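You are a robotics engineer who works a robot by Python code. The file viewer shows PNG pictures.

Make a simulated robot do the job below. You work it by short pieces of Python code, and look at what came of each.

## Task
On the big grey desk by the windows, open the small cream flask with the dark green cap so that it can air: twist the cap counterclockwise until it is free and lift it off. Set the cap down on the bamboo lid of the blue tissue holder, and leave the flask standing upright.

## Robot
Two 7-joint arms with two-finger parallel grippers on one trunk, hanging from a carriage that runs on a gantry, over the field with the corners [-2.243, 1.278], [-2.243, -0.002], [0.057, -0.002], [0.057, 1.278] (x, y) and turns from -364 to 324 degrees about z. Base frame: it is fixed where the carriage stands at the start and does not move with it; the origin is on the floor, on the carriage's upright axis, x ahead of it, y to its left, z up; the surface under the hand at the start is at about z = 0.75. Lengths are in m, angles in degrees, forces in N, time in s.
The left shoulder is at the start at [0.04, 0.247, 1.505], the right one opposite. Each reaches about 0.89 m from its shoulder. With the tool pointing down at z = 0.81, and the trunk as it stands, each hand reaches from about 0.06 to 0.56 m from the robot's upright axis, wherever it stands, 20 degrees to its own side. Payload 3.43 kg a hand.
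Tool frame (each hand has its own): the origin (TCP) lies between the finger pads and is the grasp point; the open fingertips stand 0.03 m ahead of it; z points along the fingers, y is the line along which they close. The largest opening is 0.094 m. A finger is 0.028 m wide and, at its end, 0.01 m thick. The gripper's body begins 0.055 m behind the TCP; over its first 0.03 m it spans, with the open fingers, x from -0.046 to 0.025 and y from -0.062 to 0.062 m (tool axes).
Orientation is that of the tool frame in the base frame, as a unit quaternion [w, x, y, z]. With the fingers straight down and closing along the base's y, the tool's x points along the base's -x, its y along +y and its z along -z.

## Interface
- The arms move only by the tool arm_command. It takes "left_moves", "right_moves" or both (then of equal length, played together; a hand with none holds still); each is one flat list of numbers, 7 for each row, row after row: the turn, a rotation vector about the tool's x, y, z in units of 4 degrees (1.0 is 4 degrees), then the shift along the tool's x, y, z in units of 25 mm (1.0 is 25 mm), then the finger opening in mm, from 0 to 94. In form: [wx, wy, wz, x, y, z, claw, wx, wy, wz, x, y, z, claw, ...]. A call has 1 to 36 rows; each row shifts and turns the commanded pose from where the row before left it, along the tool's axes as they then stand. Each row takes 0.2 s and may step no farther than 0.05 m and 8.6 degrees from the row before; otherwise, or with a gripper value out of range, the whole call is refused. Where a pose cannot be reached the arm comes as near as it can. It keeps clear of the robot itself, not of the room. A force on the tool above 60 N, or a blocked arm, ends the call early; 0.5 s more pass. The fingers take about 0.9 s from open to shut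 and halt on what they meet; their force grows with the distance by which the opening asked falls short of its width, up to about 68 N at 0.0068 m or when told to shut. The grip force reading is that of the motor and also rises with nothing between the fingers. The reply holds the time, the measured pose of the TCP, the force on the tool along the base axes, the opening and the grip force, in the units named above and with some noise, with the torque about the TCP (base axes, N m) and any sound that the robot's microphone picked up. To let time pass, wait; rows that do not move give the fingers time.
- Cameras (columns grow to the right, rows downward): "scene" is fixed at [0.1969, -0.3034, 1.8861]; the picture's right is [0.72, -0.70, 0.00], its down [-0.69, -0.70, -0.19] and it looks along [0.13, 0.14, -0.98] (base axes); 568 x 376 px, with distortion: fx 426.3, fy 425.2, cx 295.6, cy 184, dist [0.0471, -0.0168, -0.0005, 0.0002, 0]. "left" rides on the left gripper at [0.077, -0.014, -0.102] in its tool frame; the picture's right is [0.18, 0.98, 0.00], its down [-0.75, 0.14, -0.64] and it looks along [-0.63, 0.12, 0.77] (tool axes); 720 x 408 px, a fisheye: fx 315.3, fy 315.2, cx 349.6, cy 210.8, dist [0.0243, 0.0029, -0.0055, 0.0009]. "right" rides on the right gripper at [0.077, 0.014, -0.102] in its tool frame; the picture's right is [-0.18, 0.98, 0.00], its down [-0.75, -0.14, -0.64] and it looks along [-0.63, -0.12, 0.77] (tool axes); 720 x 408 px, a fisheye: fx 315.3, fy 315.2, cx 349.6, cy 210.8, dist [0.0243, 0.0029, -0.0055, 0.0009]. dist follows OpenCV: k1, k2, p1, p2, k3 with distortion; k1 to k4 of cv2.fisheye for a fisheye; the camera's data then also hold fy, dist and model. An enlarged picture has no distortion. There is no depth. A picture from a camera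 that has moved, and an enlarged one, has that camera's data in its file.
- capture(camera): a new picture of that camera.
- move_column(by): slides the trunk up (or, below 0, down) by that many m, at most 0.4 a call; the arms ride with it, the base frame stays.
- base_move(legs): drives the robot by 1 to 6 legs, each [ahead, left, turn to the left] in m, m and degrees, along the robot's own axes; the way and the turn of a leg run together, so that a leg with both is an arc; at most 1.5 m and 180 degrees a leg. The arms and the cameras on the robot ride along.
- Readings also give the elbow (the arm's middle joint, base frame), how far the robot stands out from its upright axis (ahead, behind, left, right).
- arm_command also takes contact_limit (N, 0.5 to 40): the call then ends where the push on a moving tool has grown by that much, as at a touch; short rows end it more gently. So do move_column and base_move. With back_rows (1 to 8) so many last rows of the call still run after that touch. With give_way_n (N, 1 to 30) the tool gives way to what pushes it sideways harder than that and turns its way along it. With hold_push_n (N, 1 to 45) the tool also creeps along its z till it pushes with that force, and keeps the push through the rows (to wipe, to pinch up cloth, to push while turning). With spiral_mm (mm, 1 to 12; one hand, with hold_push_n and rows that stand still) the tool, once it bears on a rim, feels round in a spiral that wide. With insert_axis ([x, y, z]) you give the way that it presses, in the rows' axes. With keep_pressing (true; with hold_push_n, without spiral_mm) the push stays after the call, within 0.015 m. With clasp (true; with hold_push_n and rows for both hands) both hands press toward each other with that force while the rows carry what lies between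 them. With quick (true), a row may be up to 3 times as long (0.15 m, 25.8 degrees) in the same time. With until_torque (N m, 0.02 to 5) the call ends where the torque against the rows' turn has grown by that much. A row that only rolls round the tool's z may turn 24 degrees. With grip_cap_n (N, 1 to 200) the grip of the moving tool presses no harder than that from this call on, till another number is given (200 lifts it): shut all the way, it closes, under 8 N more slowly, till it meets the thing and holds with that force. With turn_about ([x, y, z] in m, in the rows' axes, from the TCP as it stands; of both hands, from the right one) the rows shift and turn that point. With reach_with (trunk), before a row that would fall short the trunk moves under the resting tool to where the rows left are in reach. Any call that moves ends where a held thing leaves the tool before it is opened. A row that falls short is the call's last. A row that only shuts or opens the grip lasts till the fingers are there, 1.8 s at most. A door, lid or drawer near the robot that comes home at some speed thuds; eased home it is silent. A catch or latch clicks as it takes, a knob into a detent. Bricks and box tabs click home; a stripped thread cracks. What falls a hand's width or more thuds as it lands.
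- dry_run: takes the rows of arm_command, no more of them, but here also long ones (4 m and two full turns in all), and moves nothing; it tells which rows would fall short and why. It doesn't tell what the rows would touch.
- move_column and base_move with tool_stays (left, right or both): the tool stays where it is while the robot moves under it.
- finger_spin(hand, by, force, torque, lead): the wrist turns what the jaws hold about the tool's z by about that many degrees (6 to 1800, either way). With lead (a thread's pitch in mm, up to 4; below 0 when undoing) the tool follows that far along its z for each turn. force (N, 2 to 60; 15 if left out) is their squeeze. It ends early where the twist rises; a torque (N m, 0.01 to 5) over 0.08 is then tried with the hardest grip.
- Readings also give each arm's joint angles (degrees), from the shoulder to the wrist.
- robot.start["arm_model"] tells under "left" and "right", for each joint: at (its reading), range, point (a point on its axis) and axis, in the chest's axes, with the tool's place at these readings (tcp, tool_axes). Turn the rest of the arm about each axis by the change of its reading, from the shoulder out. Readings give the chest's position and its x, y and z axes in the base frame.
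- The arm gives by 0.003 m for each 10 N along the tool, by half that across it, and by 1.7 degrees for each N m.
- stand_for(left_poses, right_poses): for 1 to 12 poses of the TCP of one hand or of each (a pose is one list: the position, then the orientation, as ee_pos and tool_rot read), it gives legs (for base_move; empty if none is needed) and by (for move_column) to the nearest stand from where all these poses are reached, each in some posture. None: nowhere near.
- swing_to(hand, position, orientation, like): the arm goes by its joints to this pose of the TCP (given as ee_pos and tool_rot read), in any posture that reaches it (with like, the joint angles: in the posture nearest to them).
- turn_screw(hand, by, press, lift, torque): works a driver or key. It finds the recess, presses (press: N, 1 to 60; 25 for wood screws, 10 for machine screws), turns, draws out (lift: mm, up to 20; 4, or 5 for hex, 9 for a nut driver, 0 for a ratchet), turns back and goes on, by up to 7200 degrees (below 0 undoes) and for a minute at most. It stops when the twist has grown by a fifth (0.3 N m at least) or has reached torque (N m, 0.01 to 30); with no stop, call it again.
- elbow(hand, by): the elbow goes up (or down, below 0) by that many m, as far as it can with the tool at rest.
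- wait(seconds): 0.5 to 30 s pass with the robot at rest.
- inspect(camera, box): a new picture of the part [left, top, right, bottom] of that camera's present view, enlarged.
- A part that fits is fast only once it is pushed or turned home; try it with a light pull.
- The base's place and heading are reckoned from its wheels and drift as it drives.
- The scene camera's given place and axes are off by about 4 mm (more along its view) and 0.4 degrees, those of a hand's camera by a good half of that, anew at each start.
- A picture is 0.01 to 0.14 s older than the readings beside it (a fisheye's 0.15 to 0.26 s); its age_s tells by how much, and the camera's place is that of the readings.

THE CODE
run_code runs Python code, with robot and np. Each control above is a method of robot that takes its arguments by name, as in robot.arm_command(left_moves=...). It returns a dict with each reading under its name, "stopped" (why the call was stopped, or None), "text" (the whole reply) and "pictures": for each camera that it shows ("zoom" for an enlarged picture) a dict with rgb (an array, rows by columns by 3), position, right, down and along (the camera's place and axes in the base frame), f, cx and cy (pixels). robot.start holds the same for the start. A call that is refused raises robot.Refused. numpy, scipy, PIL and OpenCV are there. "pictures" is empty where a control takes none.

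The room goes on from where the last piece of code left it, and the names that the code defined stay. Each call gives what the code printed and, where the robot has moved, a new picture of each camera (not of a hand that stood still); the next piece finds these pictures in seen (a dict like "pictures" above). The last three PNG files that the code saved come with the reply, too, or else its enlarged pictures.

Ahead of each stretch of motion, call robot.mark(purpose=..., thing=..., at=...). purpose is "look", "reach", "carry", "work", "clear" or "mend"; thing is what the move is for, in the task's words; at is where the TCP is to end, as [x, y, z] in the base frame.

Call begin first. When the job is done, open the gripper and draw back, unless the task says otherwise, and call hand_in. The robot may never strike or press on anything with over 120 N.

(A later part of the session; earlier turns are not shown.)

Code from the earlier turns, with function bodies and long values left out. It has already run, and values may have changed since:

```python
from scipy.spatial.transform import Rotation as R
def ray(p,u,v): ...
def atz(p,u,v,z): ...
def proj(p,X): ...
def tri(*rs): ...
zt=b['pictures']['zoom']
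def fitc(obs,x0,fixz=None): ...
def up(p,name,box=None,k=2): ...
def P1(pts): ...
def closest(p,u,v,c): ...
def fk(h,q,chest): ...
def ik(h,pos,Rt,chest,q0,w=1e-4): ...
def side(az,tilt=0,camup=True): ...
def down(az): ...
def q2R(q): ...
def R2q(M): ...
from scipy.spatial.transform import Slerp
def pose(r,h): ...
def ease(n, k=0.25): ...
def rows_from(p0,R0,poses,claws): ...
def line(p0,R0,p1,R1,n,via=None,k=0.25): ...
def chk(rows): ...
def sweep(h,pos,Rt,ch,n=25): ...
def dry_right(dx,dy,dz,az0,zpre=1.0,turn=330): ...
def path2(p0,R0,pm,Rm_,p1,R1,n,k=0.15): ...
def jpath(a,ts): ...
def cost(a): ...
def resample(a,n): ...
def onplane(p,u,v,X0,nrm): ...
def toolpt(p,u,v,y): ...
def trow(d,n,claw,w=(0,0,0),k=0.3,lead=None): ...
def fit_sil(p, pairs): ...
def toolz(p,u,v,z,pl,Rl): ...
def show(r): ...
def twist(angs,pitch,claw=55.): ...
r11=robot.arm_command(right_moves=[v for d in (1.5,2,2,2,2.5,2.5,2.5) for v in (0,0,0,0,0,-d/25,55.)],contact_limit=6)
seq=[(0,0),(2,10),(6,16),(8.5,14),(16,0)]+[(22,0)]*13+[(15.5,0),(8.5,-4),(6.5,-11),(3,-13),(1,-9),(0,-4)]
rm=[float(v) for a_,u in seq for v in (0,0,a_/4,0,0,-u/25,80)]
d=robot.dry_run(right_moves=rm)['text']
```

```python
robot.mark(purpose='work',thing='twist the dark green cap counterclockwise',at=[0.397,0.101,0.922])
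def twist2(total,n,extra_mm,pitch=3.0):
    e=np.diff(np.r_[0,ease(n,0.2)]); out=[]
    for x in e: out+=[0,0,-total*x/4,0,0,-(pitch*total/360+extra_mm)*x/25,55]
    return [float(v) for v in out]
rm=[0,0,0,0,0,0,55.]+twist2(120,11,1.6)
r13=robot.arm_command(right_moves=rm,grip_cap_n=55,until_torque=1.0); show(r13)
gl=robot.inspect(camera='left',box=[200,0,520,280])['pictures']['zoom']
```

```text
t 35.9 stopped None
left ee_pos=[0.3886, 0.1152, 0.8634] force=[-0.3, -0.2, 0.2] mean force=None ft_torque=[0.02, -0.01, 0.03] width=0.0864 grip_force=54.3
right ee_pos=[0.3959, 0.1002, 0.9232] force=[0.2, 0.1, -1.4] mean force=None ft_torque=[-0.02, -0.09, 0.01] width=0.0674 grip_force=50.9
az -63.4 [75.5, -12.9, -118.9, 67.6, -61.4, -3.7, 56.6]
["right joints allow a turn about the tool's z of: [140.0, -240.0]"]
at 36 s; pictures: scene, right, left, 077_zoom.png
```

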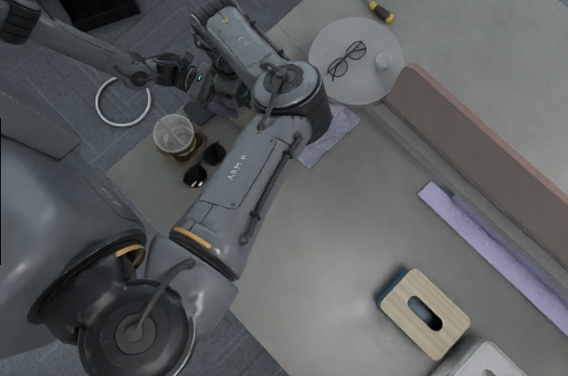

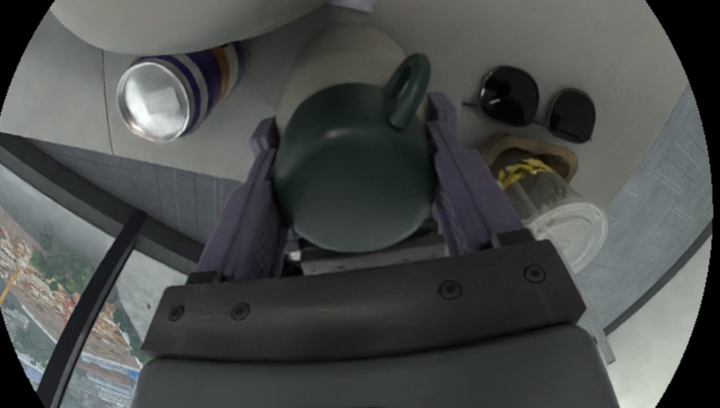

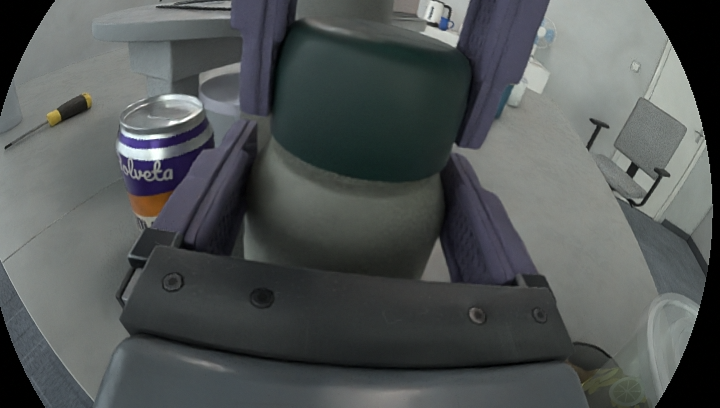

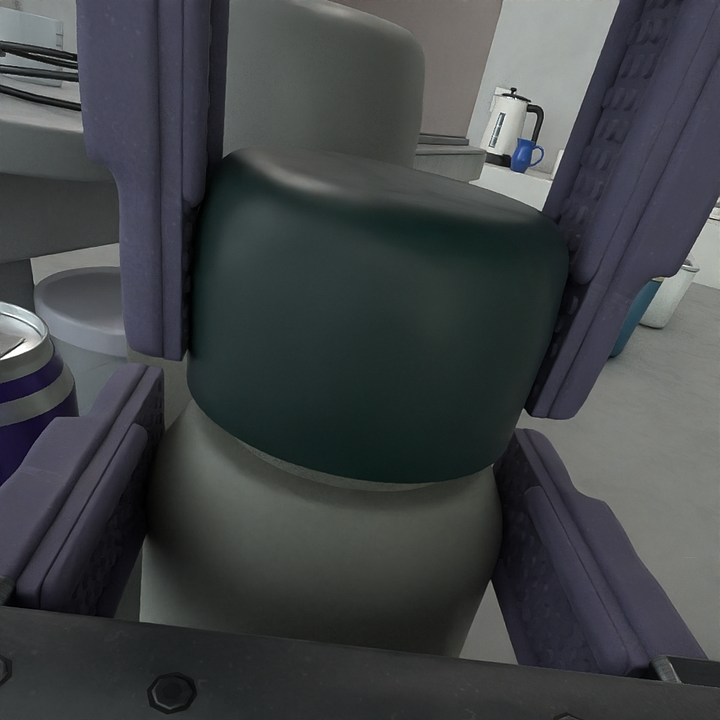

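```python
robot.mark(purpose='work',thing='lift the dark green cap off',at=[0.396,0.1002,0.973])
r14=robot.arm_command(right_moves=[v for d in (2,3,4,5,5,5,5,5,5,5,5) for v in (0,0,0,0,0,-d/25,55.)],contact_limit=6); show(r14)
gl=robot.inspect(camera='left',box=[200,0,520,280])['pictures']['zoom']
```

```text
t 38.5 stopped None
left ee_pos=[0.3889, 0.115, 0.8635] force=[-0.2, 1.4, -0.2] mean force=None ft_torque=[0.05, -0.04, 0.01] width=0.0864 grip_force=54.5
right ee_pos=[0.3939, 0.0999, 0.9712] force=[-0.5, 0.1, -1.2] mean force=None ft_torque=[-0.01, 0.0, 0.02] width=0.0674 grip_force=50.8
az -63.6 [80.3, -10.4, -114.2, 75.0, -66.1, -3.5, 60.2]
["right joints allow a turn about the tool's z of: [120.0, -250.0]"]
at 38 s; pictures: scene, right, left, 080_zoom.png
```

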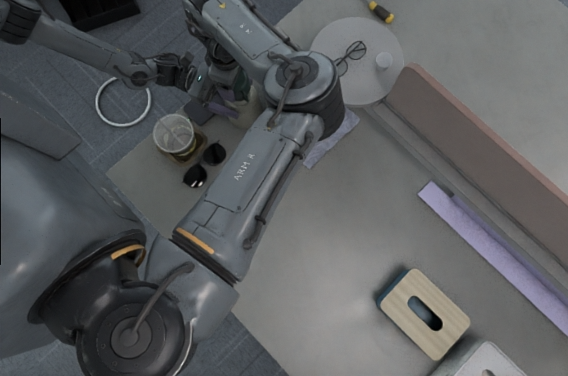

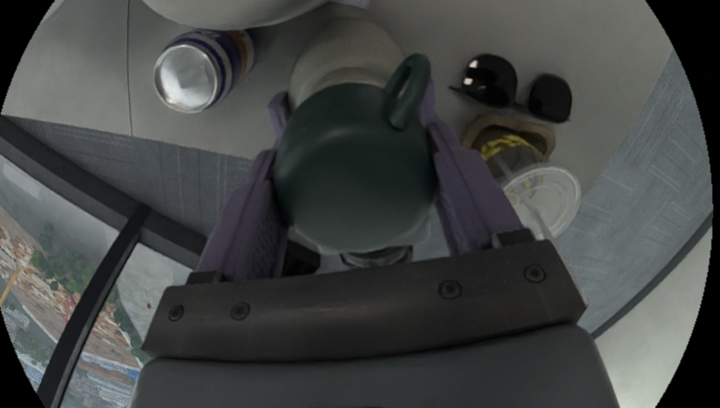

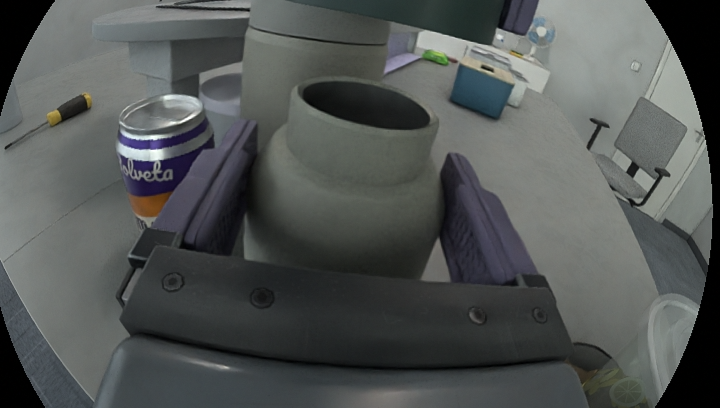

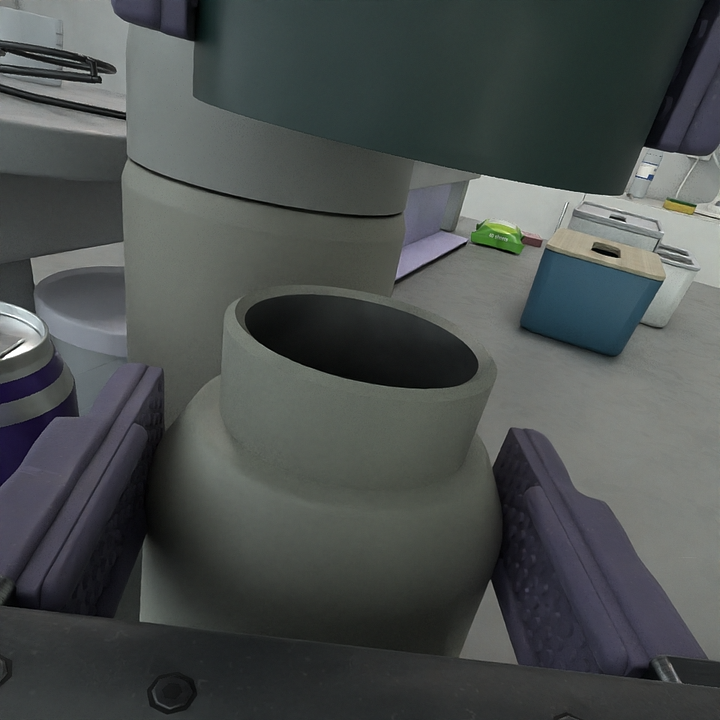

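```python
ztop=robot.inspect(camera='scene',box=[365,255,485,370])['pictures']['zoom']
print('slot ends',[atz(zt,u,v,.84)[:2] for u,v in [(216,162),(300,247)]],'sides',[atz(zt,u,v,.84)[:2] for u,v in [(270,188),(245,217)]])
print('edges mid',[atz(zt,u,v,.84)[:2] for u,v in [(181,127),(338,281),(306,148),(208,261)]])
pr,Rr=pose(r14,'right'); pl,Rl=pose(r14,'left')
TP=np.array([0.330,-0.547]); 
def bez(P,t):
    P=[np.array(p,float) for p in P]
    while len(P)>1: P=[(1-t)*a+t*b for a,b in zip(P[:-1],P[1:])]
    return P[0]
ctrl=[pr,pr+[-0.03,0,0.07],[0.33,-0.05,1.04],[0.335,-0.5,1.03],[TP[0],TP[1],0.99],[TP[0],TP[1],0.915]]
T=np.linspace(0,1,400); PP=np.array([bez(ctrl,t) for t in T]); S=np.r_[0,np.cumsum(np.linalg.norm(np.diff(PP,axis=0),axis=1))]
n=27
tt=np.interp(ease(n,0.33)*S[-1],S,T)
az0=np.degrees(np.arctan2(Rr[1,0],Rr[0,0]))
sl=Slerp([0,1],R.from_matrix([Rr,down(az0-25)]))
Rp=[(bez(ctrl,t),sl(min(1,x)).as_matrix()) for t,x in zip(tt,ease(n,0.33))]
rm=rows_from(pr,Rr,Rp,[55]*n)
back=[0,0,0,0,0,0,3,5,7,9,11,13,14,14,14,13,11,9,6,3]+[0]*7
upl =[0]*11+[2,4,6,8,9,8,7,4,2]+[0]*7
lm=[float(v) for b_,u in zip(back,upl) for v in (0,0,0,u/25,0,-b_/25,94)]
print(chk(rm),chk(lm),sum(back),sum(upl))
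B=np.array([0.469,0.010])
for p,M in Rp[:14]: print(p.round(3),'rim z',round(p[2]-.038,3),'dist big',round(np.hypot(*(p[:2]-B)),3))
print(robot.dry_run(left_moves=lm,right_moves=rm)['text'])
```

```text
slot ends [array([ 0.3391, -0.5433]), array([ 0.3387, -0.64  ])] sides [array([ 0.3562, -0.59  ]), array([ 0.3235, -0.5912])]
edges mid [array([ 0.339 , -0.5026]), array([ 0.3412, -0.6805]), array([ 0.4027, -0.5893]), array([ 0.275 , -0.5935])]
(27, np.float64(1.2145980784540504), np.float64(0.03495852809920552)) (27, np.float64(0.0), np.float64(0.0161245154965971)) 132 50
[0.391 0.099 0.978] rim z 0.94 dist big 0.119
[0.386 0.096 0.987] rim z 0.949 dist big 0.119
[0.38  0.087 0.997] rim z 0.959 dist big 0.117
[0.374 0.071 1.006] rim z 0.968 dist big 0.113
[0.368 0.05  1.013] rim z 0.975 dist big 0.108
[0.363 0.025 1.019] rim z 0.981 dist big 0.107
[ 0.359 -0.006  1.023] rim z 0.985 dist big 0.112
[ 0.354 -0.04   1.025] rim z 0.987 dist big 0.125
[ 0.351 -0.075  1.027] rim z 0.989 dist big 0.145
[ 0.348 -0.109  1.028] rim z 0.99 dist big 0.17
[ 0.345 -0.144  1.028] rim z 0.99 dist big 0.198
[ 0.343 -0.179  1.027] rim z 0.989 dist big 0.227
[ 0.341 -0.214  1.026] rim z 0.988 dist big 0.258
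[ 0.339 -0.249  1.024] rim z 0.986 dist big 0.29
every row is in reach
at 38 s; pictures: scene, 082_zoom.png
```

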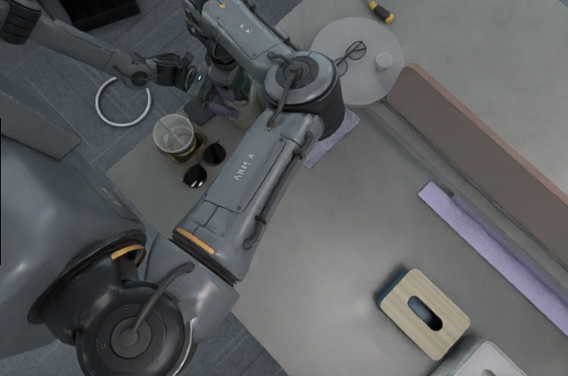

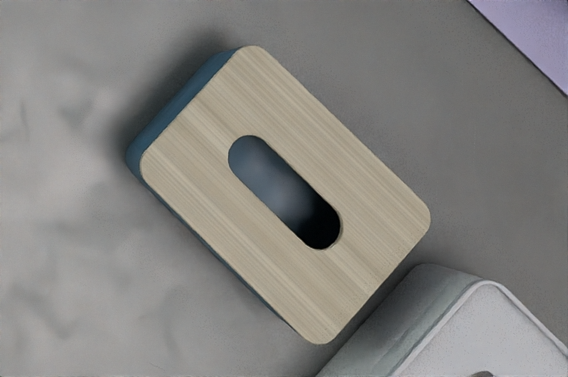

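```python
TP=np.array([0.322,-0.546])
ctrl=[pr,pr+[-0.03,0,0.08],[0.33,-0.05,1.04],[0.33,-0.5,1.03],[TP[0],TP[1],0.99],[TP[0],TP[1],0.912]]
PP=np.array([bez(ctrl,t) for t in T]); S=np.r_[0,np.cumsum(np.linalg.norm(np.diff(PP,axis=0),axis=1))]
tt=np.interp(ease(n,0.33)*S[-1],S,T)
Rp=[(bez(ctrl,t),sl(min(1,x)).as_matrix()) for t,x in zip(tt,ease(n,0.33))]
rm=rows_from(pr,Rr,Rp,[55]*n)
d=robot.dry_run(left_moves=lm,right_moves=rm)['text']; print(d,chk(rm))
if 'fall short' not in d:
    robot.mark(purpose='carry',thing='dark green cap to the bamboo lid of the blue tissue holder',at=[float(TP[0]),float(TP[1]),0.877])
    r15=robot.arm_command(left_moves=lm,right_moves=rm); show(r15)
    hr=robot.inspect(camera='right',box=[170,0,560,320])['pictures']['zoom']
```

```text
every row is in reach (27, np.float64(1.2145980784540504), np.float64(0.035193590046567025))
t 44.2 stopped None
left ee_pos=[0.3334, 0.2359, 0.9117] force=[-0.2, 0.3, -0.2] mean force=None ft_torque=[0.0, -0.01, 0.04] width=0.0938 grip_force=0.0
right ee_pos=[0.328, -0.5469, 0.9143] force=[-0.3, 0.2, 0.0] mean force=None ft_torque=[-0.01, -0.02, -0.08] width=0.0674 grip_force=51.5
az -88.1 [76.3, 77.5, -122.2, 89.8, -44.6, -2.9, 10.0]
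["left joints allow a turn about the tool's z of: [70.0, -360.0]", "right joints allow a turn about the tool's z of: [160.0, -180.0]"]
at 44 s; pictures: scene, right, left, 087_zoom.png
```

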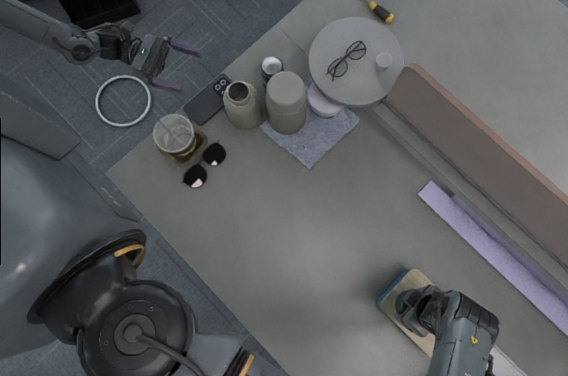

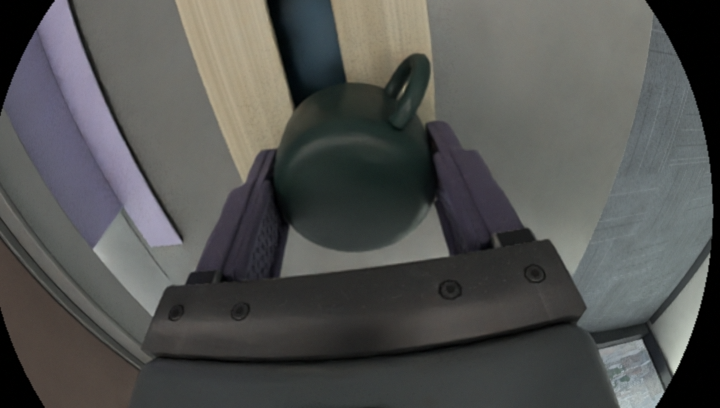

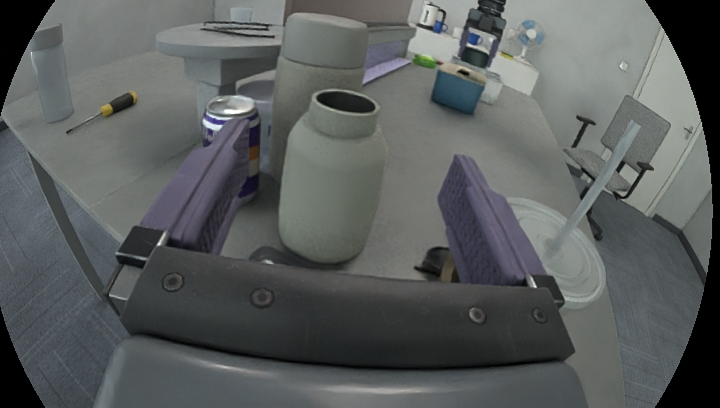

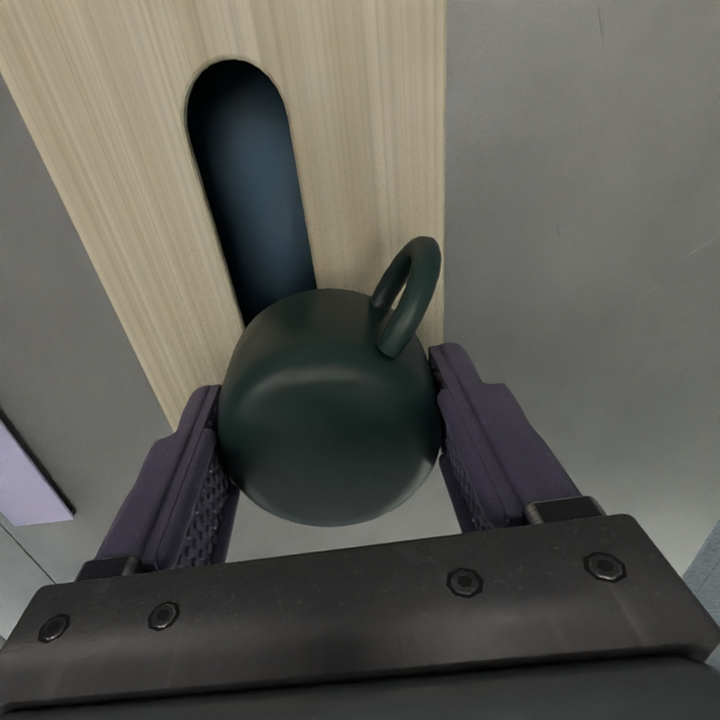

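```python
pr,Rr=pose(r15,'right')
for z in (.838,.842):
    print(z,'edge -x',[atz(hr,u,v,z)[:2] for u,v in [(446,50),(444,320)]],'edge +x',[atz(hr,u,v,z)[:2] for u,v in [(20,125),(170,420)]],'slot end',atz(hr,229,57,z)[:2],'slot sides',[atz(hr,u,v,z)[:2] for u,v in [(212,230),(303,210)]])
hl=robot.inspect(camera='left',box=[410,20,530,130])['pictures']['zoom']
hs=robot.inspect(camera='scene',box=[365,255,485,370])['pictures']['zoom']
```

```text
0.838 edge -x [array([ 0.2763, -0.6339]), array([ 0.2741, -0.5515])] edge +x [array([ 0.4122, -0.6367]), array([ 0.4067, -0.5212])] slot end [ 0.3408 -0.642 ] slot sides [array([ 0.3602, -0.5984]), array([ 0.3258, -0.5997])]
0.842 edge -x [array([ 0.2772, -0.6337]), array([ 0.275 , -0.5532])] edge +x [array([ 0.4101, -0.6364]), array([ 0.4046, -0.5236])] slot end [ 0.3402 -0.6416] slot sides [array([ 0.3592, -0.599 ]), array([ 0.3255, -0.6002])]
at 44 s; pictures: 089_zoom.png, 090_zoom.png
```

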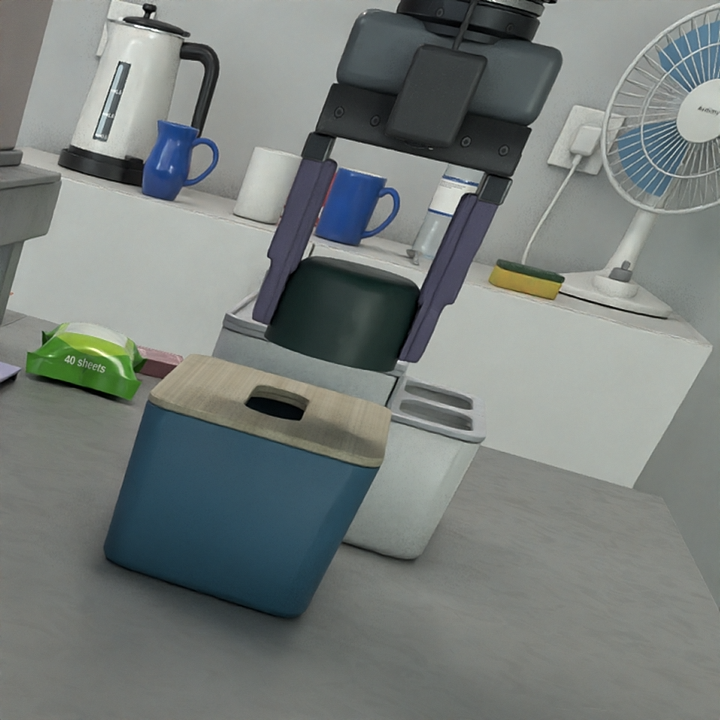

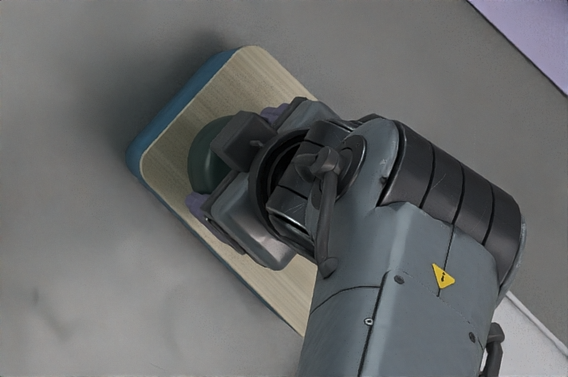

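```python
steps=[(0.0015,0.004),(0.002,0.005),(0.0015,0.005),(0,0.005),(0,0.005),(0,0.004),(0,0.003),(0,0.002),(0,0.002),(0,0.002),(0,0.002),(0,0.002),(0,0.002),(0,0.002)]
rm=[]
for dx,dz in steps: rm+=[0,0,0,*(Rr.T@np.array([-dx,0,-dz])/0.025),55]
r16=robot.arm_command(right_moves=[float(v) for v in rm],contact_limit=3); show(r16)
hl=robot.inspect(camera='left',box=[420,40,510,125])['pictures']['zoom']
```

```text
t 46.8 stopped stopped in row 10 (right hand): the force on the tool changed by as much as was asked; the commanded pose now lies on the row's line, as far along as the tool got
left ee_pos=[0.3333, 0.2358, 0.9116] force=[0.0, 0.4, 0.9] mean force=None ft_torque=[-0.01, -0.01, 0.01] width=0.0938 grip_force=0.1
right ee_pos=[0.3238, -0.5463, 0.8783] force=[0.8, -0.1, 0.4] mean force=None ft_torque=[0.01, -0.03, -0.01] width=0.0674 grip_force=51.0
az -88.1 [70.9, 73.9, -122.9, 85.8, -38.7, -2.0, 10.7]
["right joints allow a turn about the tool's z of: [160.0, -190.0]", "stopped in row 10 (right hand): the force on the tool changed by as much as was asked; the commanded pose now lies on the row's line, as far along as the tool got"]
at 47 s; pictures: scene, right, 092_zoom.png
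```

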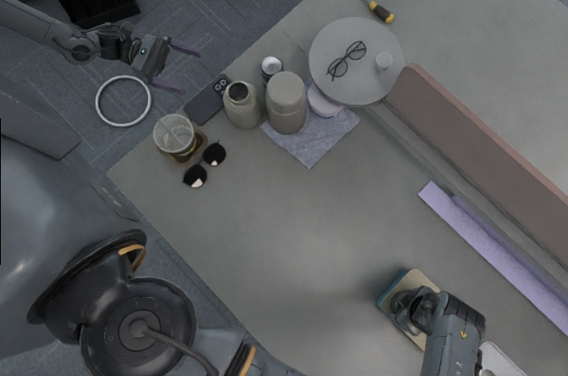

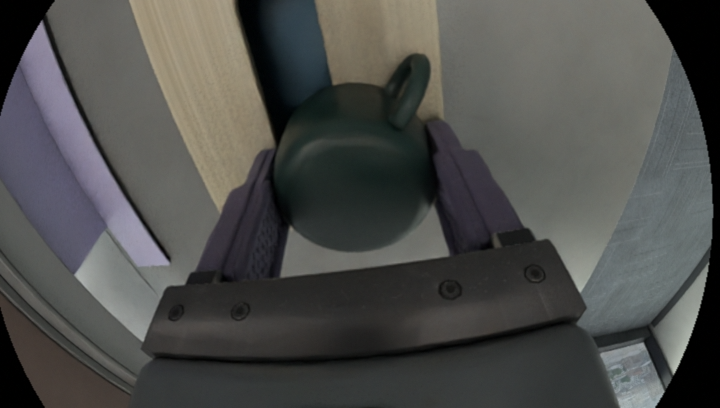

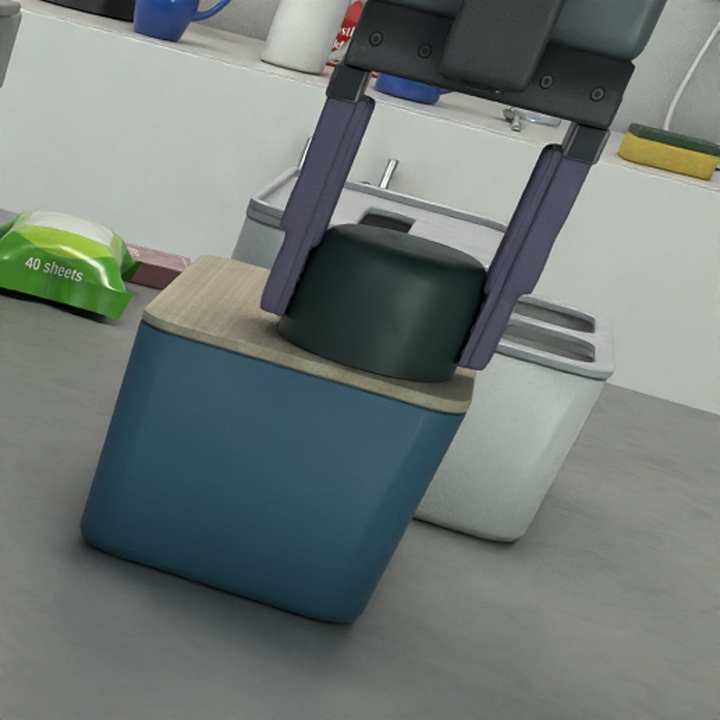

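```python
pr,Rr=pose(r16,'right')
PE=pr+np.array([-0.03,-0.02,0.13])
Rp=line(pr,Rr,PE,Rr,8,via=pr+np.array([0,0,0.11]),k=0.35)
rm=[0,0,0,0,0,0,92.]+rows_from(pr,Rr,Rp,[92]*8)
print(chk(rm),robot.dry_run(right_moves=rm)['text'])
robot.mark(purpose='clear',thing='dark green cap',at=[float(v) for v in PE])
r17=robot.arm_command(right_moves=rm); show(r17)
e1=robot.inspect(camera='scene',box=[140,30,380,200])
e2=robot.inspect(camera='scene',box=[350,240,520,376])
e3=robot.inspect(camera='left',box=[260,10,530,280])
```

```text
(9, np.float64(9.845642571550515e-15), np.float64(0.02914832531719814)) every row is in reach
t 49.4 stopped None
left ee_pos=[0.3333, 0.2358, 0.9116] force=[-0.1, 0.9, 0.0] mean force=None ft_torque=[0.02, -0.02, 0.03] width=0.0938 grip_force=0.1
right ee_pos=[0.2951, -0.5653, 1.0093] force=[-0.4, 1.0, -0.8] mean force=None ft_torque=[0.02, -0.01, 0.02] width=0.0925 grip_force=0.1
az -88.1 [83.2, 93.6, -111.8, 102.4, -62.0, -5.6, 5.4]
["right joints allow a turn about the tool's z of: [160.0, -170.0]"]
at 49 s; pictures: scene, right, 096_zoom.png, 097_zoom.png, 098_zoom.png
```

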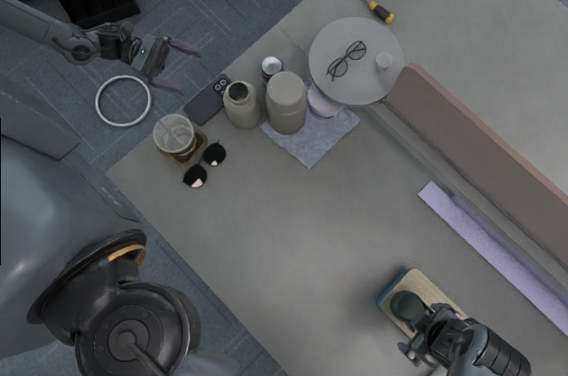

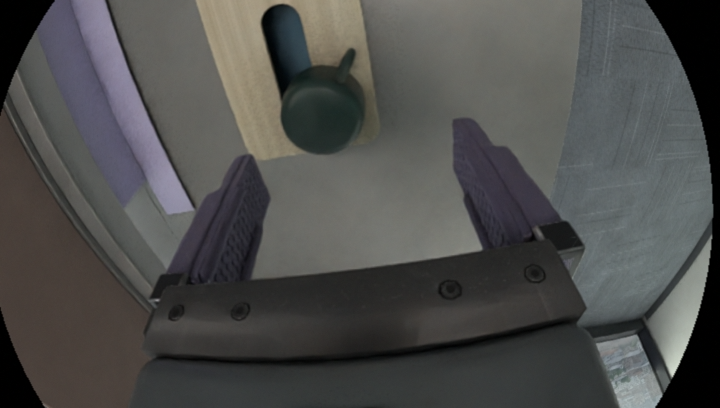

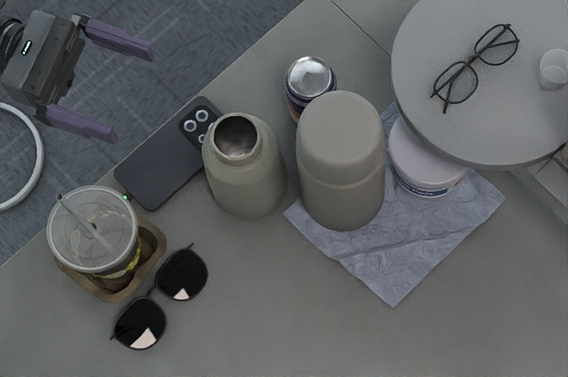

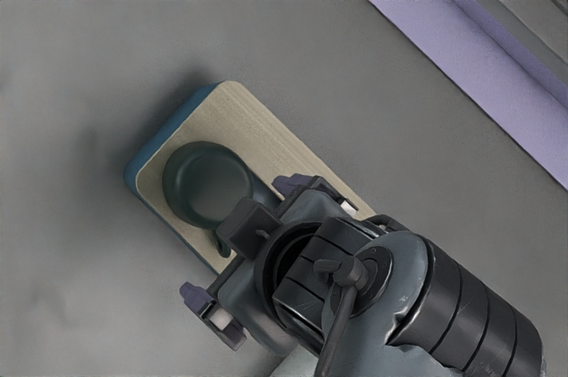

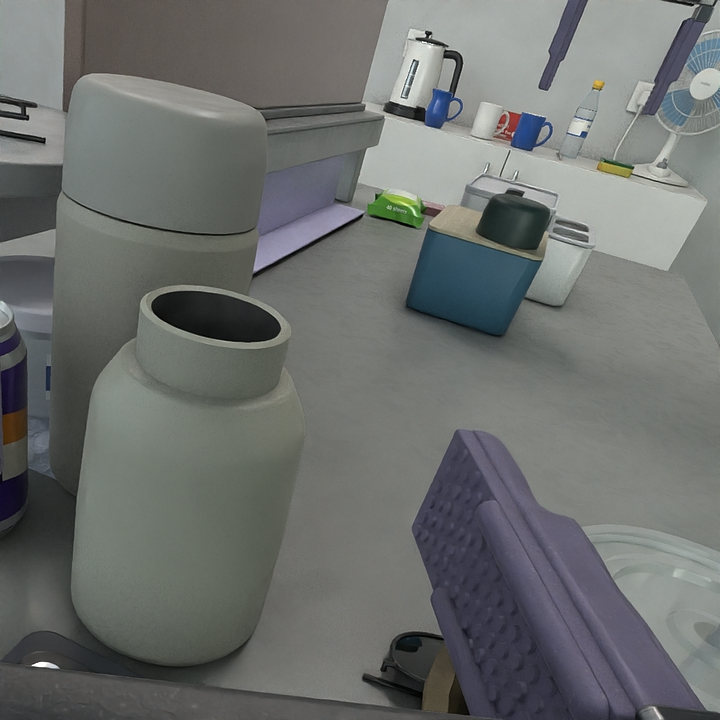

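Request:
hand_in()

```text
Handed in.
```

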